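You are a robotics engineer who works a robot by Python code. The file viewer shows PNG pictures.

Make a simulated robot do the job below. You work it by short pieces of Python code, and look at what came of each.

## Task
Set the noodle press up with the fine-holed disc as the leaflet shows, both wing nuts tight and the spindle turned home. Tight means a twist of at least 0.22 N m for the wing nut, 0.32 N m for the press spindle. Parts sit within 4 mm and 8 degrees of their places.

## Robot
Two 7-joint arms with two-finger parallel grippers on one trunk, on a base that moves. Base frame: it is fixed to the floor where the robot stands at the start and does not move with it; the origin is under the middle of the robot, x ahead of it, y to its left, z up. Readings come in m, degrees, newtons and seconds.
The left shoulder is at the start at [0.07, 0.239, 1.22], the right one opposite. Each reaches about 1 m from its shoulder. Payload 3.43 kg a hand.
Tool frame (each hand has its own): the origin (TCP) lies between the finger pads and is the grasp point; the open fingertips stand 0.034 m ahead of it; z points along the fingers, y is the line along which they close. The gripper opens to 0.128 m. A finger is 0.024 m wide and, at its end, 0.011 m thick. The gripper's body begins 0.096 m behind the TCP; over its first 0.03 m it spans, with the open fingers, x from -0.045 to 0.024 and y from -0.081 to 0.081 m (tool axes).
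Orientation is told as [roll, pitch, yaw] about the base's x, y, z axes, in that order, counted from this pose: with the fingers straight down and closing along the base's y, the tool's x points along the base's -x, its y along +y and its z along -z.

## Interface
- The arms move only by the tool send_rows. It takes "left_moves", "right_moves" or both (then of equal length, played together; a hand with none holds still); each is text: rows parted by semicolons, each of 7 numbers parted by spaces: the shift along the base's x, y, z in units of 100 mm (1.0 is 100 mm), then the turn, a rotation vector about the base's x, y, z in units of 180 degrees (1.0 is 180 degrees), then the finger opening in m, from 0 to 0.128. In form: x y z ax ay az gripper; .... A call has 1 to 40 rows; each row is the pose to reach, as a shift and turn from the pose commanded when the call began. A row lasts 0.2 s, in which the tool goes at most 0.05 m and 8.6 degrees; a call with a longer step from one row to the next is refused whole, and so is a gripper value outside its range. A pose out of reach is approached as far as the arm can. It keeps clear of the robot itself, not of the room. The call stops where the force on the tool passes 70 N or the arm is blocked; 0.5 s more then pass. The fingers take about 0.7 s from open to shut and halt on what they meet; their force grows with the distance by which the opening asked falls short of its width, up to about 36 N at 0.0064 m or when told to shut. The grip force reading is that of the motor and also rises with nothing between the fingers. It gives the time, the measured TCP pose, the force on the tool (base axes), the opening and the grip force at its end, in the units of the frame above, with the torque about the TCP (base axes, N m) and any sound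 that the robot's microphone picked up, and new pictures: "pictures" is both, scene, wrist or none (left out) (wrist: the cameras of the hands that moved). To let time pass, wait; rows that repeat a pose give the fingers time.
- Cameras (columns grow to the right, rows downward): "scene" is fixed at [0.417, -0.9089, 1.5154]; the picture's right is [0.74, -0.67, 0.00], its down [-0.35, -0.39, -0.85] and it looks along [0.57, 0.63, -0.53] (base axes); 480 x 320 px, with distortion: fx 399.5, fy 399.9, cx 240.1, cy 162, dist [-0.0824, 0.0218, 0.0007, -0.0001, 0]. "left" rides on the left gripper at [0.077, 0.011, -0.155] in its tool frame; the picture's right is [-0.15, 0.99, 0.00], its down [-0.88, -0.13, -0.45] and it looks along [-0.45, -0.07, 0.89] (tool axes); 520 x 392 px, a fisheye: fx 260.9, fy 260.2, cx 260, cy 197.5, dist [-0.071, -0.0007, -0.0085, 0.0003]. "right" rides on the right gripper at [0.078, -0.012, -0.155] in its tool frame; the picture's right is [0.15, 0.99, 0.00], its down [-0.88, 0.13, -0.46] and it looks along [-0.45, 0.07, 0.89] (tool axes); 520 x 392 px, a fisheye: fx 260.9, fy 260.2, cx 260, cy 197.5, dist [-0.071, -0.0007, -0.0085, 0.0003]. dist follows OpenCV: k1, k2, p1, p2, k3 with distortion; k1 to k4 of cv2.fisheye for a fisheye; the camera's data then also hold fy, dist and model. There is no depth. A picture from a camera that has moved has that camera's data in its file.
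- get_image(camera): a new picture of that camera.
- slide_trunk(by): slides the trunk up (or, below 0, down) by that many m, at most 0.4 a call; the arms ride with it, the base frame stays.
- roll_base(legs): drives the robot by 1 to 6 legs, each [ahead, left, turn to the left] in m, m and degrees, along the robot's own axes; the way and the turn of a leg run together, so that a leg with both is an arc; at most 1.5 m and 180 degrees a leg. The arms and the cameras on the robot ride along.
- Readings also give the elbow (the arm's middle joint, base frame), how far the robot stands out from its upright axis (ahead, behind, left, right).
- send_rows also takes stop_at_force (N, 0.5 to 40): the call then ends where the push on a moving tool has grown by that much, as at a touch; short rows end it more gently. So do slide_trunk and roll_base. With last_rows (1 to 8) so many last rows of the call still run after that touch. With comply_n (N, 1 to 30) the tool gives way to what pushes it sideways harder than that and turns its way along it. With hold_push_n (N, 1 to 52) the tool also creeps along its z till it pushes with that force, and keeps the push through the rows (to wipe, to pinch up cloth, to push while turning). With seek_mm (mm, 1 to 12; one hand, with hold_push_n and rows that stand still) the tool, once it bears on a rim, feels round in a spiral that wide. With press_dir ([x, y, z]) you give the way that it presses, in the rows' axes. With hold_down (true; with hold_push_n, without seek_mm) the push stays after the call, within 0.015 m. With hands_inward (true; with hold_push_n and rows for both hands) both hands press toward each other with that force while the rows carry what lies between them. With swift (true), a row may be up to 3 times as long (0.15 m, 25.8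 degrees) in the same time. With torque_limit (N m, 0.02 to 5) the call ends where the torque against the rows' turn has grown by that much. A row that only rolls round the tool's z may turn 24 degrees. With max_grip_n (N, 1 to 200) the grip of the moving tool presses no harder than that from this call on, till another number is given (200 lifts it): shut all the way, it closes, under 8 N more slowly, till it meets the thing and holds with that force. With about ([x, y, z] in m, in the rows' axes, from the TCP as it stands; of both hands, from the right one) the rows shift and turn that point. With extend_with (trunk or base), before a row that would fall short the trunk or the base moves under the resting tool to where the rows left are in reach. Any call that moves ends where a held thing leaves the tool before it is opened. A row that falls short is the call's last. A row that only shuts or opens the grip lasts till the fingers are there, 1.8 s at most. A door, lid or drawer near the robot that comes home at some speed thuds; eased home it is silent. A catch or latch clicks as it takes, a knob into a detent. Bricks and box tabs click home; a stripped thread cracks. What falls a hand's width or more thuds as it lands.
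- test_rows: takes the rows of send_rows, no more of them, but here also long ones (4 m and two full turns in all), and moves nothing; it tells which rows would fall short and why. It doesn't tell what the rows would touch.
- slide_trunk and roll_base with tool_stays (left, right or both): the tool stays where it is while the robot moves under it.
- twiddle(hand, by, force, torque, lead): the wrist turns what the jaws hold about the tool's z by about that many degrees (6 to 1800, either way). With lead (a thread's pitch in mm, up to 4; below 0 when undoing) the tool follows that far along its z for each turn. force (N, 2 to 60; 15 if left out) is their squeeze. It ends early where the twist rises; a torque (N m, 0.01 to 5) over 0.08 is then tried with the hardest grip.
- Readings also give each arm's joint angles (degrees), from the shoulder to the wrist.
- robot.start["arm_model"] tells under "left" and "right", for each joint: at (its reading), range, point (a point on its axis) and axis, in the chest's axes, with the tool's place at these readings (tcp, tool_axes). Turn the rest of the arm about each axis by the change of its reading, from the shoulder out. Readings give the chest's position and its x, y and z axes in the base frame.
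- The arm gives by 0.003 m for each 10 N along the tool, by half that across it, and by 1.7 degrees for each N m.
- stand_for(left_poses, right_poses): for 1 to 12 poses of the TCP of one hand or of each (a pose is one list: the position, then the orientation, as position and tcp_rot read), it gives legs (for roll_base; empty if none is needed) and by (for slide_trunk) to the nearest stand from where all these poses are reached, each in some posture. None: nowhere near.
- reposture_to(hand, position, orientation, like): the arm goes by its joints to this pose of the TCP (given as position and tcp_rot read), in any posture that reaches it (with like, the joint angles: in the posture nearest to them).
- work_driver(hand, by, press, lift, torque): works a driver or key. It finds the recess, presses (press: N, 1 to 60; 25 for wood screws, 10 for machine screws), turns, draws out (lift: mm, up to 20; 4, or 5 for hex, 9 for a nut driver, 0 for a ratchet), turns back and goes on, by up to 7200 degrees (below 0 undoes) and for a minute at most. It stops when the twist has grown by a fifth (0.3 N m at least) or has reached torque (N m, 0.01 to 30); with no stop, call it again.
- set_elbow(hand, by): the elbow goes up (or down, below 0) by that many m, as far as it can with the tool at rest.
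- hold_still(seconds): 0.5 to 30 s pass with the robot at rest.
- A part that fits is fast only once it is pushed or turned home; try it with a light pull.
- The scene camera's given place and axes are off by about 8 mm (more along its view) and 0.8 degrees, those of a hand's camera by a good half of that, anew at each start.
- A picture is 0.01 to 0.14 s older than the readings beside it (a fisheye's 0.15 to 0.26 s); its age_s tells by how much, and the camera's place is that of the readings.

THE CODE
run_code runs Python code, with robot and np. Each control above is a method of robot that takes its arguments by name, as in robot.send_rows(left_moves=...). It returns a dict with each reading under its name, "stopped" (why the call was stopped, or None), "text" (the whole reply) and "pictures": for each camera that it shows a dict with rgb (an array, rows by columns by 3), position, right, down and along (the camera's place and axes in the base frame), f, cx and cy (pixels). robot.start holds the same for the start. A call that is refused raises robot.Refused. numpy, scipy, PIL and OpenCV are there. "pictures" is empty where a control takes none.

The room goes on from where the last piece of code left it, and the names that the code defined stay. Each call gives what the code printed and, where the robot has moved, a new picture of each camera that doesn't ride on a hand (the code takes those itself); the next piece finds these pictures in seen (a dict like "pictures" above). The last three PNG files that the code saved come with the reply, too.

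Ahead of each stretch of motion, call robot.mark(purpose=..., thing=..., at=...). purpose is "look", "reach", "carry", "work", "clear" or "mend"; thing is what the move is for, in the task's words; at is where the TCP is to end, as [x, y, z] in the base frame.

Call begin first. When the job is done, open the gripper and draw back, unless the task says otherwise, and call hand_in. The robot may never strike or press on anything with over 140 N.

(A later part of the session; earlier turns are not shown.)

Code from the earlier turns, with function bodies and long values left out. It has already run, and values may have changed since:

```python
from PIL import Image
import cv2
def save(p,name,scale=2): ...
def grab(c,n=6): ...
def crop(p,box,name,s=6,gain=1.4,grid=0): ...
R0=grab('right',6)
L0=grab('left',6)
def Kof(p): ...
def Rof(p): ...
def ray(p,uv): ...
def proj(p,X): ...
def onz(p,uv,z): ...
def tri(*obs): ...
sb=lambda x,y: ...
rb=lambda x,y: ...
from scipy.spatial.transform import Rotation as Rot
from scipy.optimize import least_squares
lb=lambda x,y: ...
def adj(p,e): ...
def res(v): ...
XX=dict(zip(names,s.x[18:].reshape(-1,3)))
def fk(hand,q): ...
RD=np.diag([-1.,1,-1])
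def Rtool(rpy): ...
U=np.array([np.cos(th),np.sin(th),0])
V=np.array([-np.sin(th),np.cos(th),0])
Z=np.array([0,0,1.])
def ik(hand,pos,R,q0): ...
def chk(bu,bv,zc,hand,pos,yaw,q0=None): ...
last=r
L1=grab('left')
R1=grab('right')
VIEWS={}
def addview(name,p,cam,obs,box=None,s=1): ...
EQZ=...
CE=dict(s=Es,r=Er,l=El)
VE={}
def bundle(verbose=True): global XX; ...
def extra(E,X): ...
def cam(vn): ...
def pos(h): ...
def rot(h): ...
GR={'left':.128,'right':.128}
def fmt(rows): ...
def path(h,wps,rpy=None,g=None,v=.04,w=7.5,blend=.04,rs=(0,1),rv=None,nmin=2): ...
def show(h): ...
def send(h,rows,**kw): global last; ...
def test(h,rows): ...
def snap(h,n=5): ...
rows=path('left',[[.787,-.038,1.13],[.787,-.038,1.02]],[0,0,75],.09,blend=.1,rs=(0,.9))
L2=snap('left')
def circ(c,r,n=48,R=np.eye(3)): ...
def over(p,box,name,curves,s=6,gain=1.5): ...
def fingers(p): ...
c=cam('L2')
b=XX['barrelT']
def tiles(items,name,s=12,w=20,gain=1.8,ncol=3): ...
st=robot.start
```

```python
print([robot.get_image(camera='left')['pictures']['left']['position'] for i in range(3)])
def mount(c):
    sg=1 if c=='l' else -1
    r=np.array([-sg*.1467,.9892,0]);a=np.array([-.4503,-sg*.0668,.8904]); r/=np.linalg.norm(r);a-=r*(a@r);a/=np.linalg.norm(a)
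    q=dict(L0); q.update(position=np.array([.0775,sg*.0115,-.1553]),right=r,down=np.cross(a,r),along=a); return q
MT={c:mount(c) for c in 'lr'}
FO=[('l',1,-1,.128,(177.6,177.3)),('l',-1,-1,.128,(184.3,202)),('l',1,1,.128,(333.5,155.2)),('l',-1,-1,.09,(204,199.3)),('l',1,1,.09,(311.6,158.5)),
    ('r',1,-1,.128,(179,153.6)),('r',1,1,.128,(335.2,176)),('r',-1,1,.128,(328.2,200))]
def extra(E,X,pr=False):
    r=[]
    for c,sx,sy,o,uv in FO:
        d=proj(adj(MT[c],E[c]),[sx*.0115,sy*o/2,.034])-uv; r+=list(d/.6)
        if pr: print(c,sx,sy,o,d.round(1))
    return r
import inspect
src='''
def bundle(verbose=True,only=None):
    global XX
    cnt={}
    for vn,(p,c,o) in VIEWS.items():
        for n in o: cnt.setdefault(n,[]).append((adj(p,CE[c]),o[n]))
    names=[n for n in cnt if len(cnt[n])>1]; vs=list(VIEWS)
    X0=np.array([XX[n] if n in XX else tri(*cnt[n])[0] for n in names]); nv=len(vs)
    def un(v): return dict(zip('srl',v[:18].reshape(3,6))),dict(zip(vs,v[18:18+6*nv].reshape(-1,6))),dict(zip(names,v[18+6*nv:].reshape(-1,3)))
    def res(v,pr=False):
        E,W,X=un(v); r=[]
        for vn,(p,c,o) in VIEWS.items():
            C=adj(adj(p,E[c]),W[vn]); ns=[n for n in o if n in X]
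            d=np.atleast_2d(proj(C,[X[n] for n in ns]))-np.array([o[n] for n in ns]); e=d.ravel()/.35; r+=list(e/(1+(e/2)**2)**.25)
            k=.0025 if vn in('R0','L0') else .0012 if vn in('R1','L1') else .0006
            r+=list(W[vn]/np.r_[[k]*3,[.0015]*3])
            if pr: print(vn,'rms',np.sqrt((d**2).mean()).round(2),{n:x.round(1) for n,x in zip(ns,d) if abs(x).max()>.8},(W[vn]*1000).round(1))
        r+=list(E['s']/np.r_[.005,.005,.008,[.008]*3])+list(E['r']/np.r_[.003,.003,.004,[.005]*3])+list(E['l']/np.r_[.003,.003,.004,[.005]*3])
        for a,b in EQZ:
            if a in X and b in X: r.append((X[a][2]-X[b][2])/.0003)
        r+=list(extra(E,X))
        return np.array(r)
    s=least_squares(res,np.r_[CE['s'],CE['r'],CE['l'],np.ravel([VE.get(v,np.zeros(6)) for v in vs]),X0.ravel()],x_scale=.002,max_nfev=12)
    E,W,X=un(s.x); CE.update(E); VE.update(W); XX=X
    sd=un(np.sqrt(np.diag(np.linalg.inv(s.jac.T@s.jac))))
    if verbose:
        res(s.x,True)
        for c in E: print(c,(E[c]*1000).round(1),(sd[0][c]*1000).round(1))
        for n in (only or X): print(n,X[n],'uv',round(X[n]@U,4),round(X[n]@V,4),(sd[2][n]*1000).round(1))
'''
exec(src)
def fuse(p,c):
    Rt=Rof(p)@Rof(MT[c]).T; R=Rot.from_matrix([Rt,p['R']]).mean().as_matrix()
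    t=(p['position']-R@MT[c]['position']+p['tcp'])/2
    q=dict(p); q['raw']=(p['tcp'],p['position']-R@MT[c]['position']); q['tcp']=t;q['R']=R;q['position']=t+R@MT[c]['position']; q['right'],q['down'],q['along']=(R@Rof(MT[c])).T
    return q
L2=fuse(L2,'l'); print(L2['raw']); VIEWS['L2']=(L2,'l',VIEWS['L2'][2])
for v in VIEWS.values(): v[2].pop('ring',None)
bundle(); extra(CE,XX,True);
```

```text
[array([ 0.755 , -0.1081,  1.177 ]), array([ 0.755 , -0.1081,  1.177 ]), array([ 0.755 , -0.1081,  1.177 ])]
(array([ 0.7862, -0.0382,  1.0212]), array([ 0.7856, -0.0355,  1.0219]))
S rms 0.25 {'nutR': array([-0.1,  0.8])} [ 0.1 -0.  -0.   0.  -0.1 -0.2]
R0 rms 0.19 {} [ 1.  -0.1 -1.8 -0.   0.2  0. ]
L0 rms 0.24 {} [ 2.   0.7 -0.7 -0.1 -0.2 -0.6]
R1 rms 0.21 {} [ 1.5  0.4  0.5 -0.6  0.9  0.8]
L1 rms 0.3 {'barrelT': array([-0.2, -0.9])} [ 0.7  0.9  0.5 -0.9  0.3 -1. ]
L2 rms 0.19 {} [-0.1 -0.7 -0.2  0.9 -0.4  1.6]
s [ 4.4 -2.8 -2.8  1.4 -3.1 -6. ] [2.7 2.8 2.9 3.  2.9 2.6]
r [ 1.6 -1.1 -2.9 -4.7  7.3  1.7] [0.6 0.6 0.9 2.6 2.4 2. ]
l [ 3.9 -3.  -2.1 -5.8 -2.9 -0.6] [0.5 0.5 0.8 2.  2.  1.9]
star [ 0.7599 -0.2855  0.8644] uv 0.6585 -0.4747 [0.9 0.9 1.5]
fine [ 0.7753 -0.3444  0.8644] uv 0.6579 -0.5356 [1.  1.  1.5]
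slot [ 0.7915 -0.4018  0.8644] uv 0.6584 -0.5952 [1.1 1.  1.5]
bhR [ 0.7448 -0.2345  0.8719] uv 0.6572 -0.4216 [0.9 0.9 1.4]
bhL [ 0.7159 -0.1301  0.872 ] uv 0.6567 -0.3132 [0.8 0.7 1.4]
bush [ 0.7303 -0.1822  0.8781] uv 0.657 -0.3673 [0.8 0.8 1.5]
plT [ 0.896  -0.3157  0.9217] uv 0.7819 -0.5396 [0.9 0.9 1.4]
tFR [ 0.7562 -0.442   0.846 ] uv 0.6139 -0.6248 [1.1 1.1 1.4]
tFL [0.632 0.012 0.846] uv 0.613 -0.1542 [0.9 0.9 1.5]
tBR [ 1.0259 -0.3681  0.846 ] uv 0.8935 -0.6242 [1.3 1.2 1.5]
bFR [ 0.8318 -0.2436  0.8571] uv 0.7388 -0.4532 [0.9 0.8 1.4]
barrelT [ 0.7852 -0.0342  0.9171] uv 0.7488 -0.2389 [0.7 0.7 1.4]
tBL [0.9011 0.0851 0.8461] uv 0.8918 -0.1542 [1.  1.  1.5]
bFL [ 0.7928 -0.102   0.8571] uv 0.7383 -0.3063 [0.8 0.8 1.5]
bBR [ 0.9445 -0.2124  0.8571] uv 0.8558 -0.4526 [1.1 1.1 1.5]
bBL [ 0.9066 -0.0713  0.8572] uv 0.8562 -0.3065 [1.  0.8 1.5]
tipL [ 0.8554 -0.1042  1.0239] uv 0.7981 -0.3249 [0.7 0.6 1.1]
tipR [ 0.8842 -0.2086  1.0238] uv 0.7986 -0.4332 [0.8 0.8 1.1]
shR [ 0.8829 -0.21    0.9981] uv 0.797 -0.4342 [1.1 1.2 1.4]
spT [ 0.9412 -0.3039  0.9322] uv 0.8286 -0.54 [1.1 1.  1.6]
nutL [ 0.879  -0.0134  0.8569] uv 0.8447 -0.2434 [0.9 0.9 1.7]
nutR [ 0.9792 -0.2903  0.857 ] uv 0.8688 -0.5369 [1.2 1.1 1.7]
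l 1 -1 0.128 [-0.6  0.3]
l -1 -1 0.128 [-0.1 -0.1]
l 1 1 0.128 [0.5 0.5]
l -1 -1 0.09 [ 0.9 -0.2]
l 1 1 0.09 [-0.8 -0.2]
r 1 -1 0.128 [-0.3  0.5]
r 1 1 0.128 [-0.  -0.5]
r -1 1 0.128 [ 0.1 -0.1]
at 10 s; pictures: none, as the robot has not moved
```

```python
SAMP={'left':[np.array([.787,-.038,1.02]),*L2['raw']],'right':[np.array([0.9943,-0.4154,1.3246]),np.array(last['right_position'])]}
RS={'left':[Rot.from_euler('xyz',[0,0,75],degrees=True),Rot.from_matrix(L2['R']@RD)],'right':[Rot.from_euler('xyz',[0.05,0,15.2],degrees=True)]}
def pos(h): return np.mean(SAMP[h][-10:],0)
def rot(h): return Rot.concatenate(RS[h][-6:]).mean()
def upd(h=None,row=None,reset=False):
    for k in SAMP:
        if k==h:
            if reset: SAMP[k]=[];RS[k]=[]
            else:
                SAMP[k]=[x+row[:3]/10 for x in SAMP[k]]; RS[k]=[Rot.from_rotvec(row[3:6]*np.pi)*x for x in RS[k]]
        SAMP[k].append(np.array(last[k+'_position'])); RS[k].append(Rot.from_euler('xyz',last[k+'_tcp_rot'],degrees=True))
        p=robot.get_image(camera=k)['pictures'][k]; R=Rot.from_matrix(Rof(p)@Rof(MT[k[0]]).T)
        SAMP[k].append(p['position']-R.apply(MT[k[0]]['position'])); RS[k].append(R*Rot.from_matrix(RD))
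def send(h,rows,**kw):
    global last
    rows=np.atleast_2d(np.array(rows,float))
    last=robot.send_rows(**{h+'_moves':fmt(rows)},**kw); GR[h]=rows[-1][6]; show(h)
    upd(h,rows[-1],reset=bool(last['stopped']) or any(k in kw for k in('hold_push_n','comply_n','about')))
    print('  est',pos(h),rot(h).as_euler('xyz',degrees=True).round(2)); return last
def snap(h,n=5):
    q=grab(h,n); R=rot(h).as_matrix()@RD; t=pos(h); c=h[0]
    q['tcp']=t;q['R']=R;q['open']=last[h+'_opening'];q['position']=t+R@MT[c]['position']; q['right'],q['down'],q['along']=(R@Rof(MT[c])).T
    return q
def grip(h,g,**kw): return send(h,[[0,0,0,0,0,0,g]],**kw)
send('left',path('left',[[.7852,-.0343,.98],[.7852,-.0343,.925]],[0,0,75],.082,v=.03))
grip('left',0,max_grip_n=25)
L3=snap('left'); c=adj(L3,CE['l']); b=XX['barrelT']
over(c,(30,0,400,280),'left.png',fingers(c)+[circ(b,.029)],4)
```

```text
11.1 stopped: None | pos [0.7837, -0.0355, 0.9249] rot [0.1, 0.0, 75.0] F [0.2, 0.3, 0.1] M [-0.01, -0.02, -0.01] open 0.0831 0.0 q [74.4, 22.2, -103.4, 102.1, -108.9, 74.7, -36.1]
["left joints allow a turn about the tool's z of: [140.0, -230.0]"]
  est [ 0.7843 -0.0345  0.925 ] [ 0.06  0.01 74.99]
12.2 stopped: None | pos [0.7836, -0.0355, 0.9253] rot [-0.1, 0.1, 74.9] F [0.4, 1.4, 0.4] M [0.04, 0.07, -0.03] open 0.0549 23.9 q [74.4, 22.3, -103.3, 102.3, -109.1, 74.7, -35.9]
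['left_mean force: [0.25, 0.17, 0.24]', 'right_mean force: [0.15, -0.15, -0.12]', "left joints allow a turn about the tool's z of: [140.0, -230.0]"]
  est [ 0.784  -0.0346  0.9252] [ 0.01  0.03 74.98]
at 12 s; pictures: scene, left.png
```

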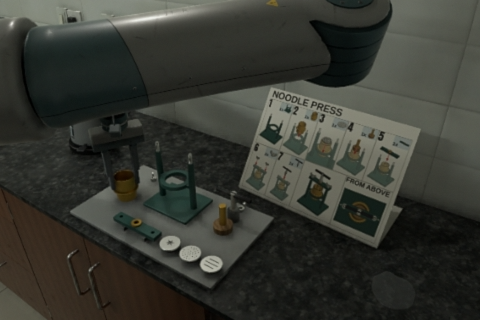

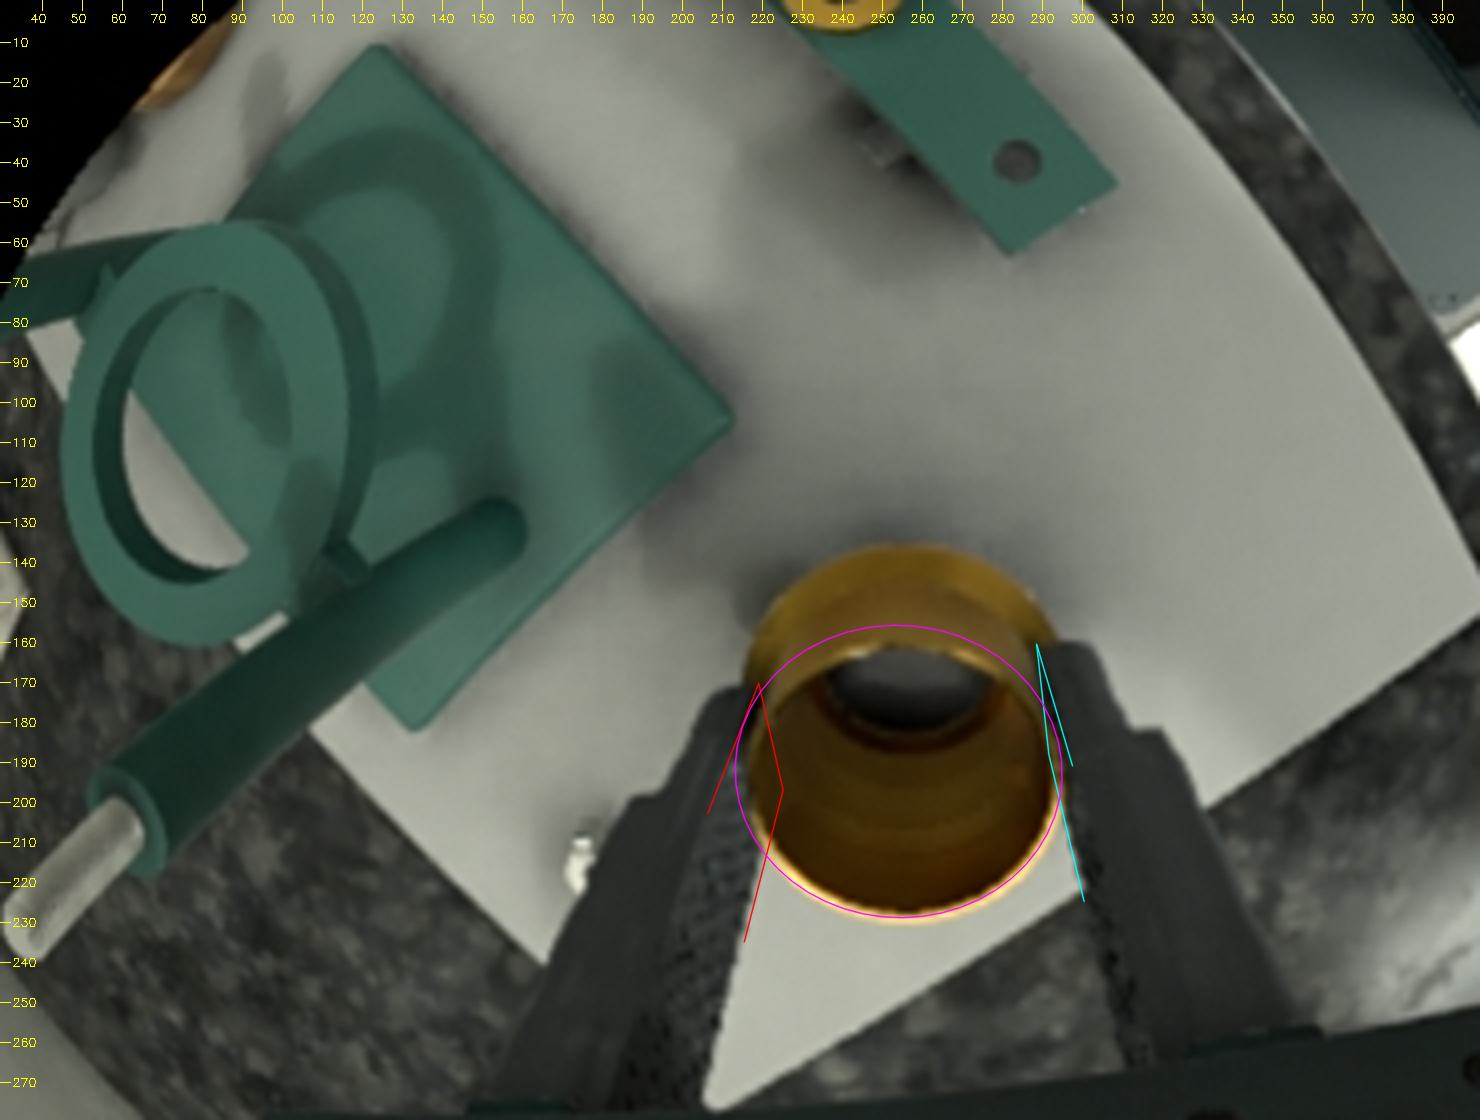

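```python
addview('L3',L3,'l',dict(bhL=(1017.5,161),bFR=(376,40),bFL=(733,420),bBL=(413,735),tipL=(25,932)),(30,0),4)
bundle(only=['tipL','tipR','bFL','bBR','barrelT','tFL'])
def fitcirc(obs,c0,r0,fixz=False,fixr=False):
    def f(v):
        r=[]
        for p,pts in obs:
            X=np.atleast_2d(onz(p,pts,v[2])); r+=list((np.linalg.norm(X[:,:2]-v[:2],axis=1)-v[3])*p['f']/np.linalg.norm(p['position']-v[:3]))
        return np.r_[r,(v[2]-c0[2])*(1e5 if fixz else 1),(v[3]-r0)*(1e5 if fixr else 1)]
    s=least_squares(f,np.r_[c0,r0],x_scale=.001); print('circle',s.x,'rms px',np.sqrt((s.fun**2).mean()).round(2)); return s.x
px=lambda pts,box,s:np.array(pts,float)/s+np.array(box[:2])-.5
ringo=fitcirc([(cam('L3'),px([(60,450),(75,550),(130,622),(200,648),(349,400),(335,300),(290,238),(220,221),(140,255),(85,335),(335,490)],(30,0),4)),
 (cam('L2'),px([(354,485),(380,600),(450,672),(540,697),(760,440),(745,340)],(45,15),6)),
 (cam('S'),px([(735,345),(650,358),(690,528),(600,515),(790,508)],(105,135),10))],[.869,-.157,.934],.042)
ringi=fitcirc([(cam('L3'),px([(92,445),(105,530),(150,575),(200,584),(205,286),(150,305),(110,360),(292,420)],(30,0),4))],ringo[:3],.029,True)
bar=fitcirc([(cam('L3'),px([(905,643),(905,924),(1062,790),(1010,885),(795,885),(748,780),(820,668),(990,670)],(30,0),4))],XX['barrelT'],.028,True)
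bot=fitcirc([(cam('L3'),px([(910,733),(850,713),(828,680),(970,710),(990,680)],(30,0),4))],np.r_[bar[:2],XX['tFL'][2]],.021,True)
off=bar[:3]-pos('left'); print(off)
PC=(XX['tipL']+XX['tipR'])/2; print(PC)
```

```text
S rms 0.24 {} [ 0.1 -0.  -0.   0.1 -0.1 -0.2]
R0 rms 0.18 {} [ 1.   0.3 -1.3 -0.1  0.2 -0. ]
L0 rms 0.24 {} [ 2.4  1.1  0.2 -0.2  0.  -0.5]
R1 rms 0.21 {} [ 1.   0.6  0.6 -0.8  0.8  0.9]
L1 rms 0.32 {'barrelT': array([-0.2, -0.9]), 'tipL': array([ 0.9, -0.1])} [ 0.9  1.3  0.8 -1.3  0.5 -1. ]
L2 rms 0.24 {} [-0.6 -0.5  0.2  0.3 -1.7  0.8]
L3 rms 0.23 {} [ 0.8 -0.2 -0.6  0.9  1.4  0.6]
s [ 5.1 -1.9 -1.6  2.5 -3.  -6.1] [2.7 2.8 2.8 3.  2.8 2.6]
r [ 1.6 -1.4 -2.8 -6.4  7.4  2.1] [0.6 0.6 0.9 2.6 2.4 2. ]
l [ 4.1 -3.2 -2.1 -7.1 -3.2 -0.8] [0.5 0.5 0.7 1.9 2.  1.9]
tipL [ 0.8565 -0.1041  1.023 ] uv 0.7993 -0.325 [0.6 0.6 0.9]
tipR [ 0.8854 -0.2087  1.0231] uv 0.7997 -0.4336 [0.7 0.7 0.9]
bFL [ 0.7944 -0.1017  0.8572] uv 0.7399 -0.3064 [0.6 0.6 1.3]
bBR [ 0.9457 -0.2122  0.8572] uv 0.857 -0.4527 [1.  1.  1.3]
barrelT [ 0.7863 -0.034   0.9169] uv 0.7499 -0.2389 [0.6 0.7 1.3]
tFL [0.6333 0.0122 0.8457] uv 0.6143 -0.1543 [0.8 0.8 1.3]
circle [ 0.8702 -0.1569  0.9334  0.0415] rms px 0.88
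circle [ 0.871  -0.1568  0.9334  0.0289] rms px 0.51
circle [ 0.7841 -0.0313  0.9169  0.028 ] rms px 0.34
circle [ 0.7839 -0.0318  0.8457  0.0207] rms px 0.12
[ 0.0001  0.0033 -0.0084]
[ 0.871  -0.1564  1.0231]
at 12 s; pictures: none, as the robot has not moved
```

```python
tgt=np.array([.871,-.1566-.003,0]); p=pos('left')
robot.mark(purpose="carry",thing="barrel",at=[.871,-.1596,.987])
rows=path('left',[[p[0],p[1],1.145],[tgt[0],tgt[1],1.145],[tgt[0],tgt[1],1.025]],[0,0,75],v=.035,blend=.05)
test('left',rows); send('left',rows)
L4=snap('left'); c=adj(L4,CE['l']); b=pos('left')+off
over(c,(110,60,400,280),'left.png',[circ(b,.028),circ(b-[0,0,.071],.0207),circ([.871,-.1566,.9334],.0415),circ([.871,-.1566,.9334],.029),XX['tipL'],XX['tipR']],5)
crop(grab('scene'),(115,110,235,230),'a.png',8)
```

```text
every row is in reach
16.4 stopped: None | pos [0.8731, -0.1613, 1.0251] rot [0.0, 0.1, 74.9] F [0.5, -0.5, -3.3] M [0.02, 0.03, 0.01] open 0.0549 24.3 q [83.4, 3.8, -98.4, 84.4, -96.0, 80.4, -38.7]
["left joints allow a turn about the tool's z of: [130.0, -210.0]"]
  est [ 0.8713 -0.1597  1.0251] [-0.01  0.03 74.97]
at 16 s; pictures: scene, left.png, a.png
```

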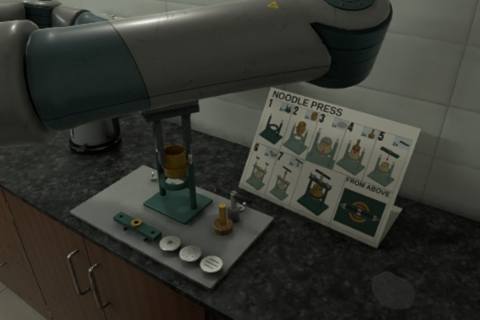

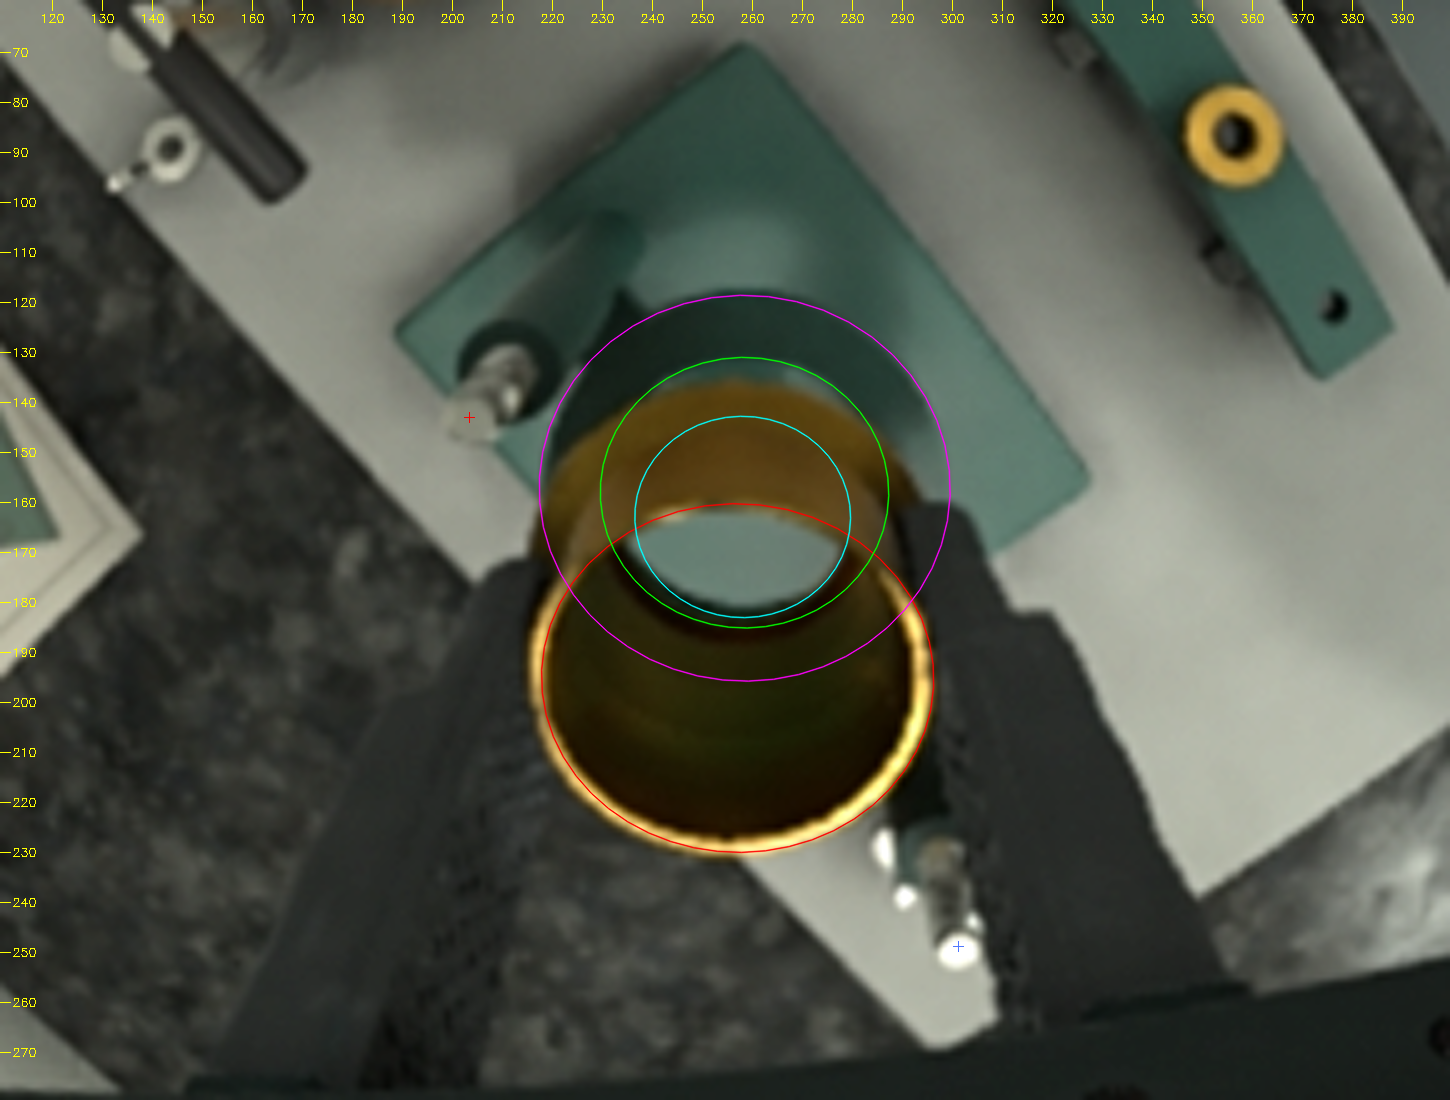

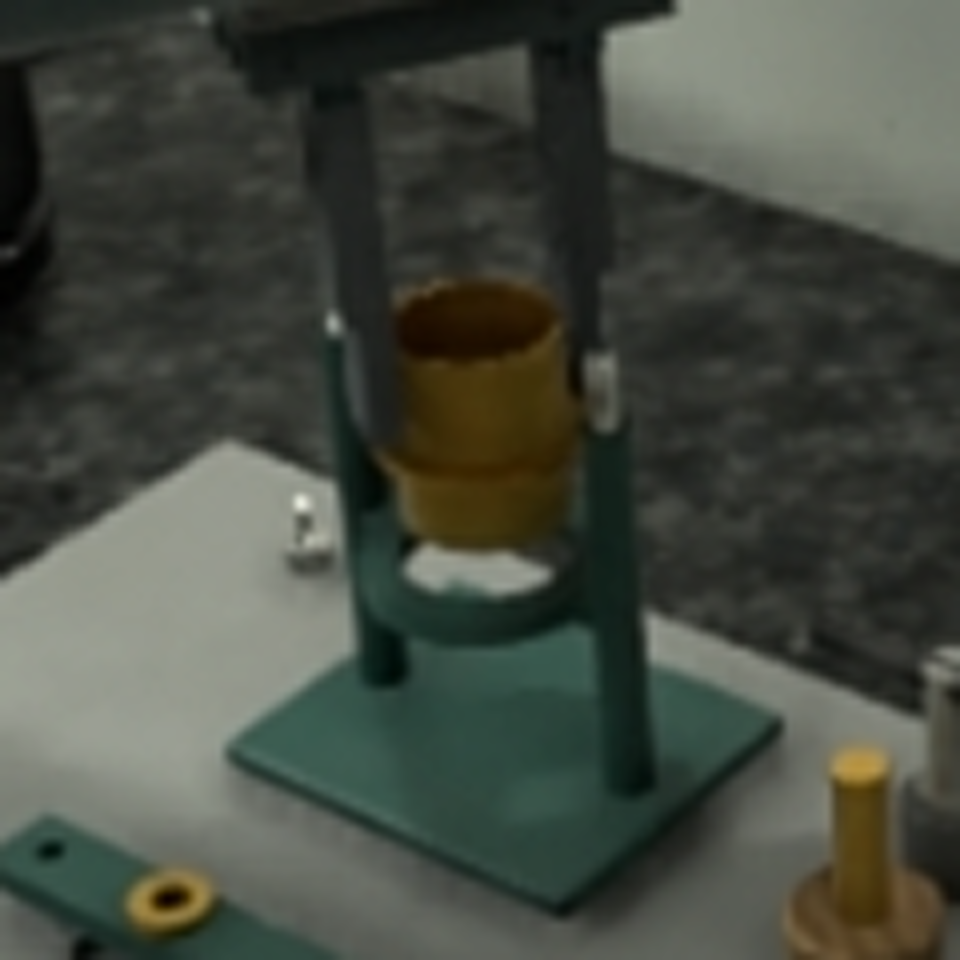

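```python
addview('L4',L4,'l',dict(bhL=(1332,306),bush=(1234,135),bFR=(744,38),bFL=(1093,480),bBR=(392,331),tipL=(958,951),tipR=(470,420),nutR=(170,149),tBL=(935,1056)),(110,60),5)
send('left',path('left',[pos('left')+[-.0006,0,-.008],pos('left')+[-.0006,0,-.05]],v=.005),stop_at_force=6)
crop(grab('scene'),(115,110,235,230),'a.png',8)
```

```text
19.7 stopped: stopped in row 14 (left hand): the force on the tool changed by as much as was asked; the commanded pose now lies on the row's line, as far along as the tool got | pos [0.8725, -0.1591, 0.9816] rot [-0.1, 0.2, 74.9] F [0.5, -0.6, -3.2] M [0.0, -0.01, 0.02] open 0.0549 23.8 q [80.0, 3.4, -100.4, 82.3, -98.9, 77.6, -39.5]
["left joints allow a turn about the tool's z of: [130.0, -230.0]", "stopped in row 14 (left hand): the force on the tool changed by as much as was asked; the commanded pose now lies on the row's line, as far along as the tool got"]
  est [ 0.8715 -0.1576  0.9816] [-0.06  0.16 74.94]
at 20 s; pictures: scene, a.png
```

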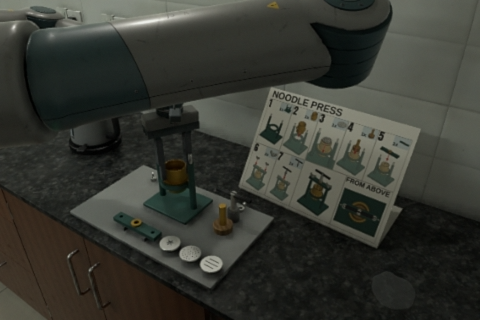

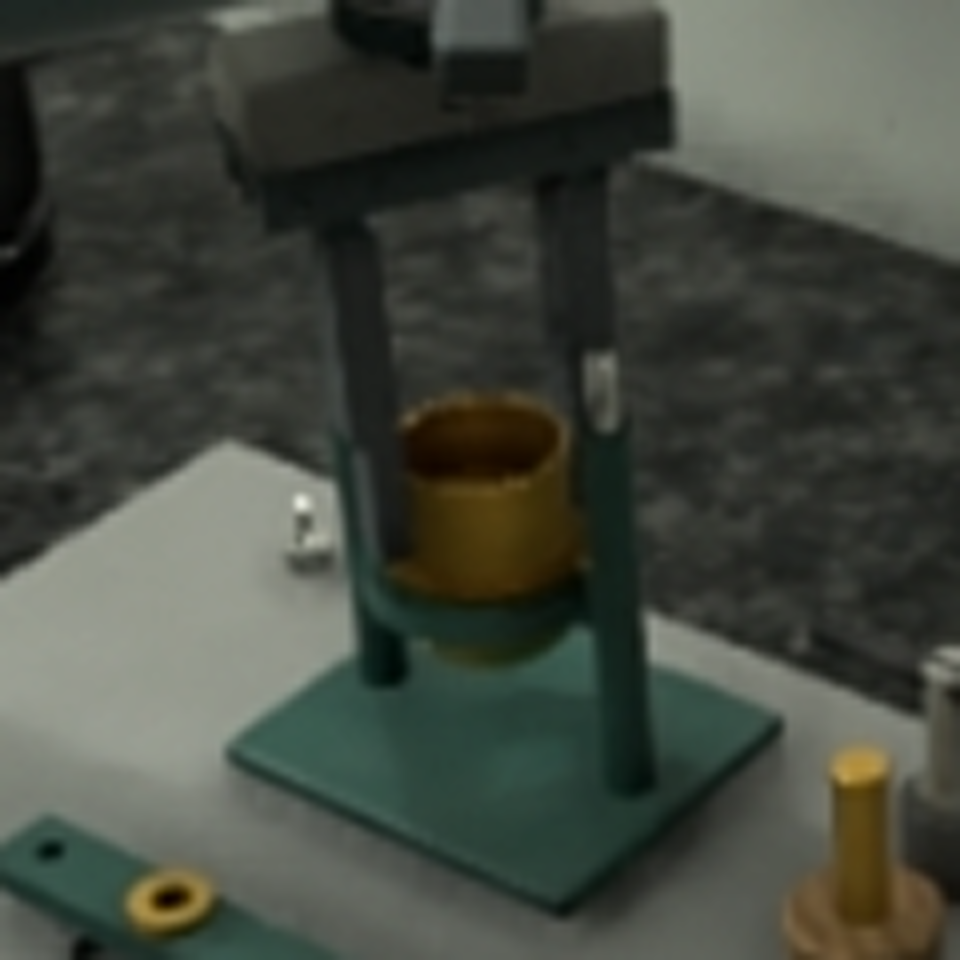

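```python
uvz=lambda u,v,z:u*U+v*V+z*Z
park=uvz(.69,-.16,.96)
robot.mark(purpose="clear",thing="barrel",at=list(park))
grip('left',.075)
p=pos('left')
rows=path('left',[[p[0],p[1],1.11],uvz(.72,-.23,1.09),park],[-50,0,43],.05,v=.035,blend=.04,rs=(.35,1))
test('left',rows); send('left',rows)
L5=snap('left'); crop(L5,(0,0,520,300),'left.png',3,1.4,20)
```

```text
20.2 stopped: None | pos [0.8703, -0.1603, 0.9813] rot [0.0, 0.1, 74.9] F [0.1, -0.3, -0.6] M [0.01, -0.02, -0.01] open 0.0748 0.0 q [80.0, 3.3, -100.4, 82.2, -98.8, 77.7, -39.5]
['left_mean force: [0.15, -0.31, -0.5]', 'right_mean force: [-0.14, -0.05, 0.16]', "left joints allow a turn about the tool's z of: [130.0, -230.0]"]
  est [ 0.8709 -0.1586  0.9812] [-0.04  0.15 74.94]
every row is in reach
25.0 stopped: None | pos [0.7078, 0.0259, 0.9604] rot [-50.1, 0.1, 43.2] F [0.2, 0.0, 0.0] M [-0.01, 0.01, -0.01] open 0.0517 0.0 q [56.1, 58.8, -97.6, 126.0, -150.6, 24.7, -60.7]
["left joints allow a turn about the tool's z of: [130.0, -320.0]"]
  est [0.7078 0.0265 0.9599] [-50.04   0.02  43.07]
at 25 s; pictures: scene, left.png
```

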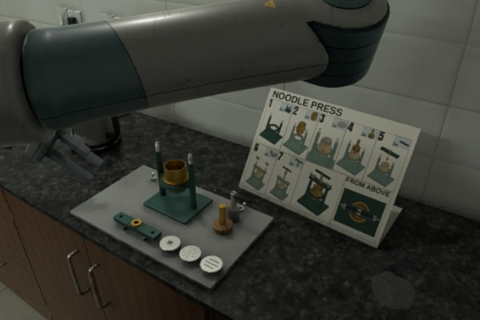

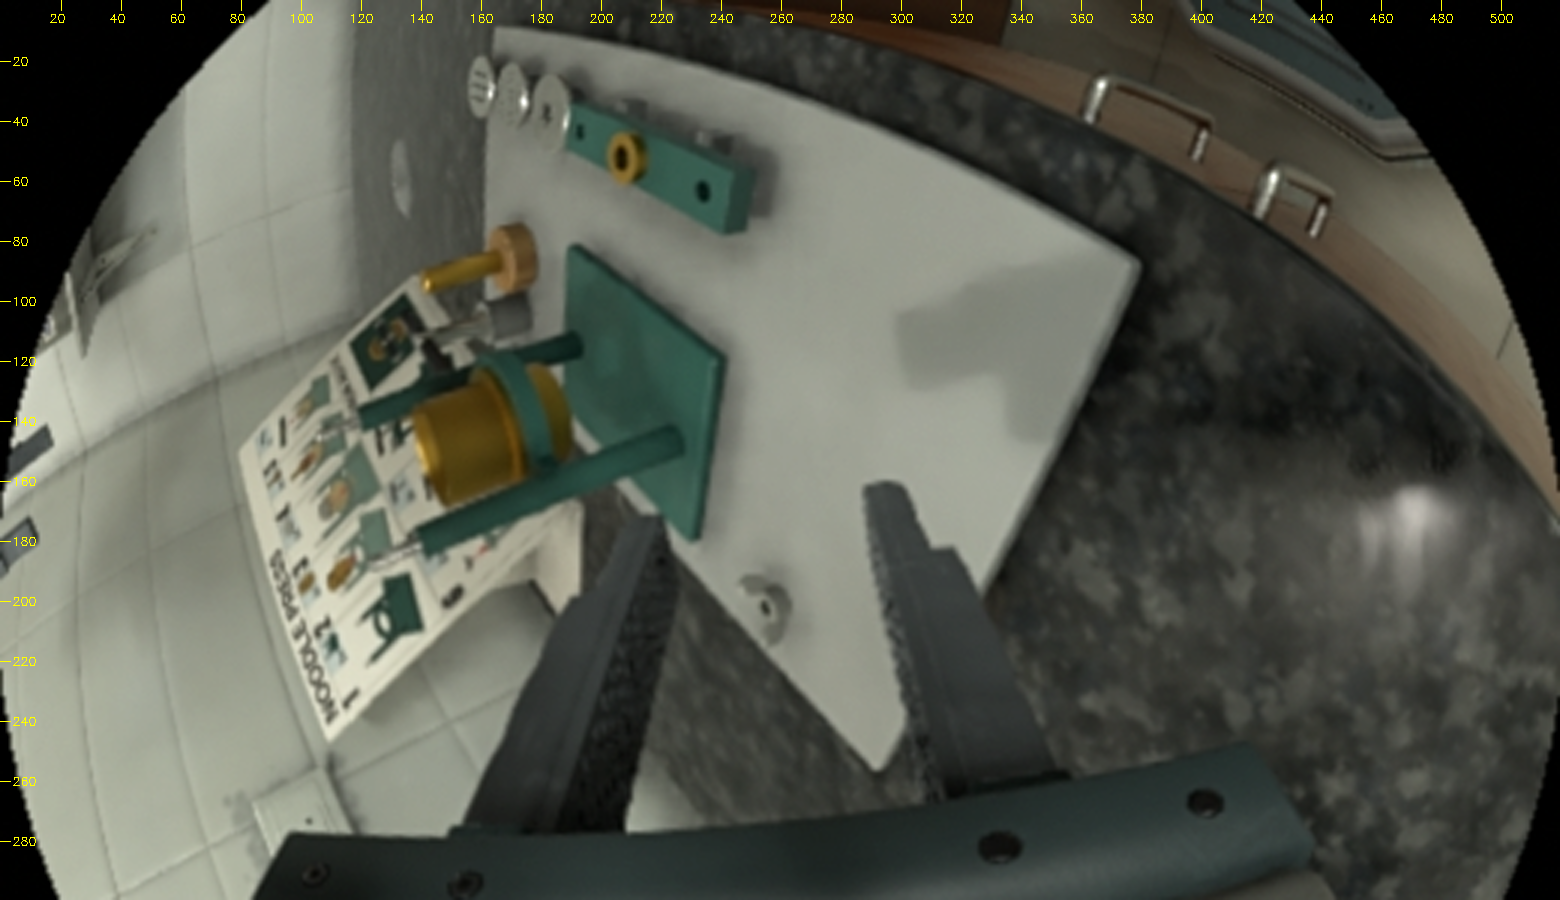

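```python
addview('L5',L5,'l',dict(bhL=(703,190),bhR=(580,131),bush=(622,158),bFR=(570,243),bFL=(716,358),bBL=(694,543),tFL=(1140,263),tBL=(877,774),tFR=(495,27),star=(547,114),nutL=(765,608)),(0,0),3)
bundle(only=['tipL','tipR','bFL','bBR','fine','tFL','bush','nutL','nutR'])
d=XX['fine']
robot.mark(purpose="reach",thing="fine-holed disc",at=[d[0],d[1],.893])
rows=path('right',[[d[0],d[1],1.12],[d[0],d[1],.965]],[0,0,-74.8],.07,blend=.12,rs=(0,.9))
test('right',rows)
```

```text
S rms 0.25 {'nutL': array([-0.1, -0.9])} [ 0.1 -0.  -0.   0.1 -0.1 -0.2]
R0 rms 0.18 {} [ 0.7  1.1 -1.6 -0.2  0.2 -0.2]
L0 rms 0.26 {} [ 1.3  1.6  0.1 -0.4 -0.3 -0.4]
R1 rms 0.25 {'bBR': array([-1. , -0.2])} [ 1.4  0.5  0.6 -0.8  0.9  1. ]
L1 rms 0.33 {'barrelT': array([-0.2, -0.9]), 'tipL': array([ 0.9, -0.2])} [ 0.1  1.1  0.9 -1.5 -0.2 -0.9]
L2 rms 0.24 {} [-0.7 -0.6 -0.   0.4 -2.2  1.1]
L3 rms 0.31 {} [ 0.7 -0.2 -0.9  1.4  1.2  0.4]
L4 rms 0.22 {} [ 0.1 -0.2  0.1  0.4  0.6 -0.1]
L5 rms 0.36 {'tBL': array([ 1.1, -0. ])} [ 0.6  0.4 -0.  -0.8  1.3 -0.4]
s [ 4.8 -3.3 -0.4  2.3 -3.  -7. ] [2.5 2.7 2.5 2.9 2.8 2.4]
r [ 1.5 -1.4 -2.9 -6.6  7.8  1.5] [0.6 0.6 0.9 2.5 2.3 1.8]
l [ 4.  -3.2 -3.  -7.  -2.5 -1.5] [0.4 0.4 0.6 1.5 1.6 1.5]
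tipL [ 0.8562 -0.1045  1.0244] uv 0.7989 -0.3254 [0.5 0.5 0.7]
tipR [ 0.885  -0.2088  1.0245] uv 0.7993 -0.4336 [0.5 0.5 0.7]
bFL [ 0.7941 -0.1025  0.8587] uv 0.7394 -0.3071 [0.5 0.5 0.8]
bBR [ 0.9457 -0.2132  0.8586] uv 0.8567 -0.4537 [0.7 0.7 0.8]
fine [ 0.7766 -0.3444  0.8662] uv 0.6591 -0.536 [0.8 0.8 0.9]
tFL [0.6333 0.0115 0.8474] uv 0.6141 -0.155 [0.6 0.5 0.8]
bush [ 0.7317 -0.1823  0.8792] uv 0.6583 -0.3678 [0.6 0.5 0.8]
nutL [ 0.88   -0.0143  0.8596] uv 0.8455 -0.2445 [0.7 0.6 0.9]
nutR [ 0.9794 -0.2899  0.8596] uv 0.8691 -0.5366 [0.8 0.8 1. ]
every row is in reach
at 25 s; pictures: scene
```

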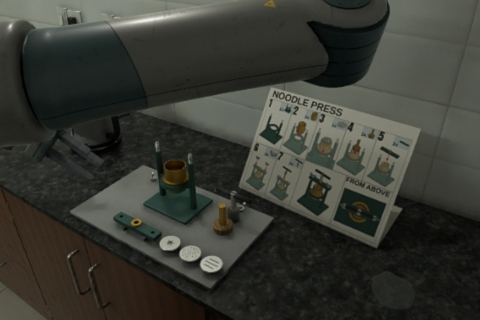

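```python
send('right',rows)
R2=snap('right'); crop(R2,(0,0,520,300),'right.png',3,1.2,20)
c=adj(R2,CE['r'])
over(c,(180,70,340,230),'a.png',fingers(c)+[circ(XX['fine'],.025),circ(XX['star'],.025)],7,1.1)
crop(L5,(145,5,225,70),'b.png',14,1.4,5)
```

```text
29.7 stopped: None | pos [0.774, -0.3444, 0.967] rot [-0.1, -0.2, -74.9] F [-1.2, 0.3, 0.4] M [-0.01, 0.01, -0.02] open 0.0689 0.1 q [71.5, 51.9, -98.3, 127.5, -113.5, 79.5, -11.1]
["right joints allow a turn about the tool's z of: [190.0, -170.0]"]
  est [ 0.7761 -0.3443  0.9654] [ -0.04  -0.06 -74.86]
at 30 s; pictures: scene, right.png, a.png, b.png
```

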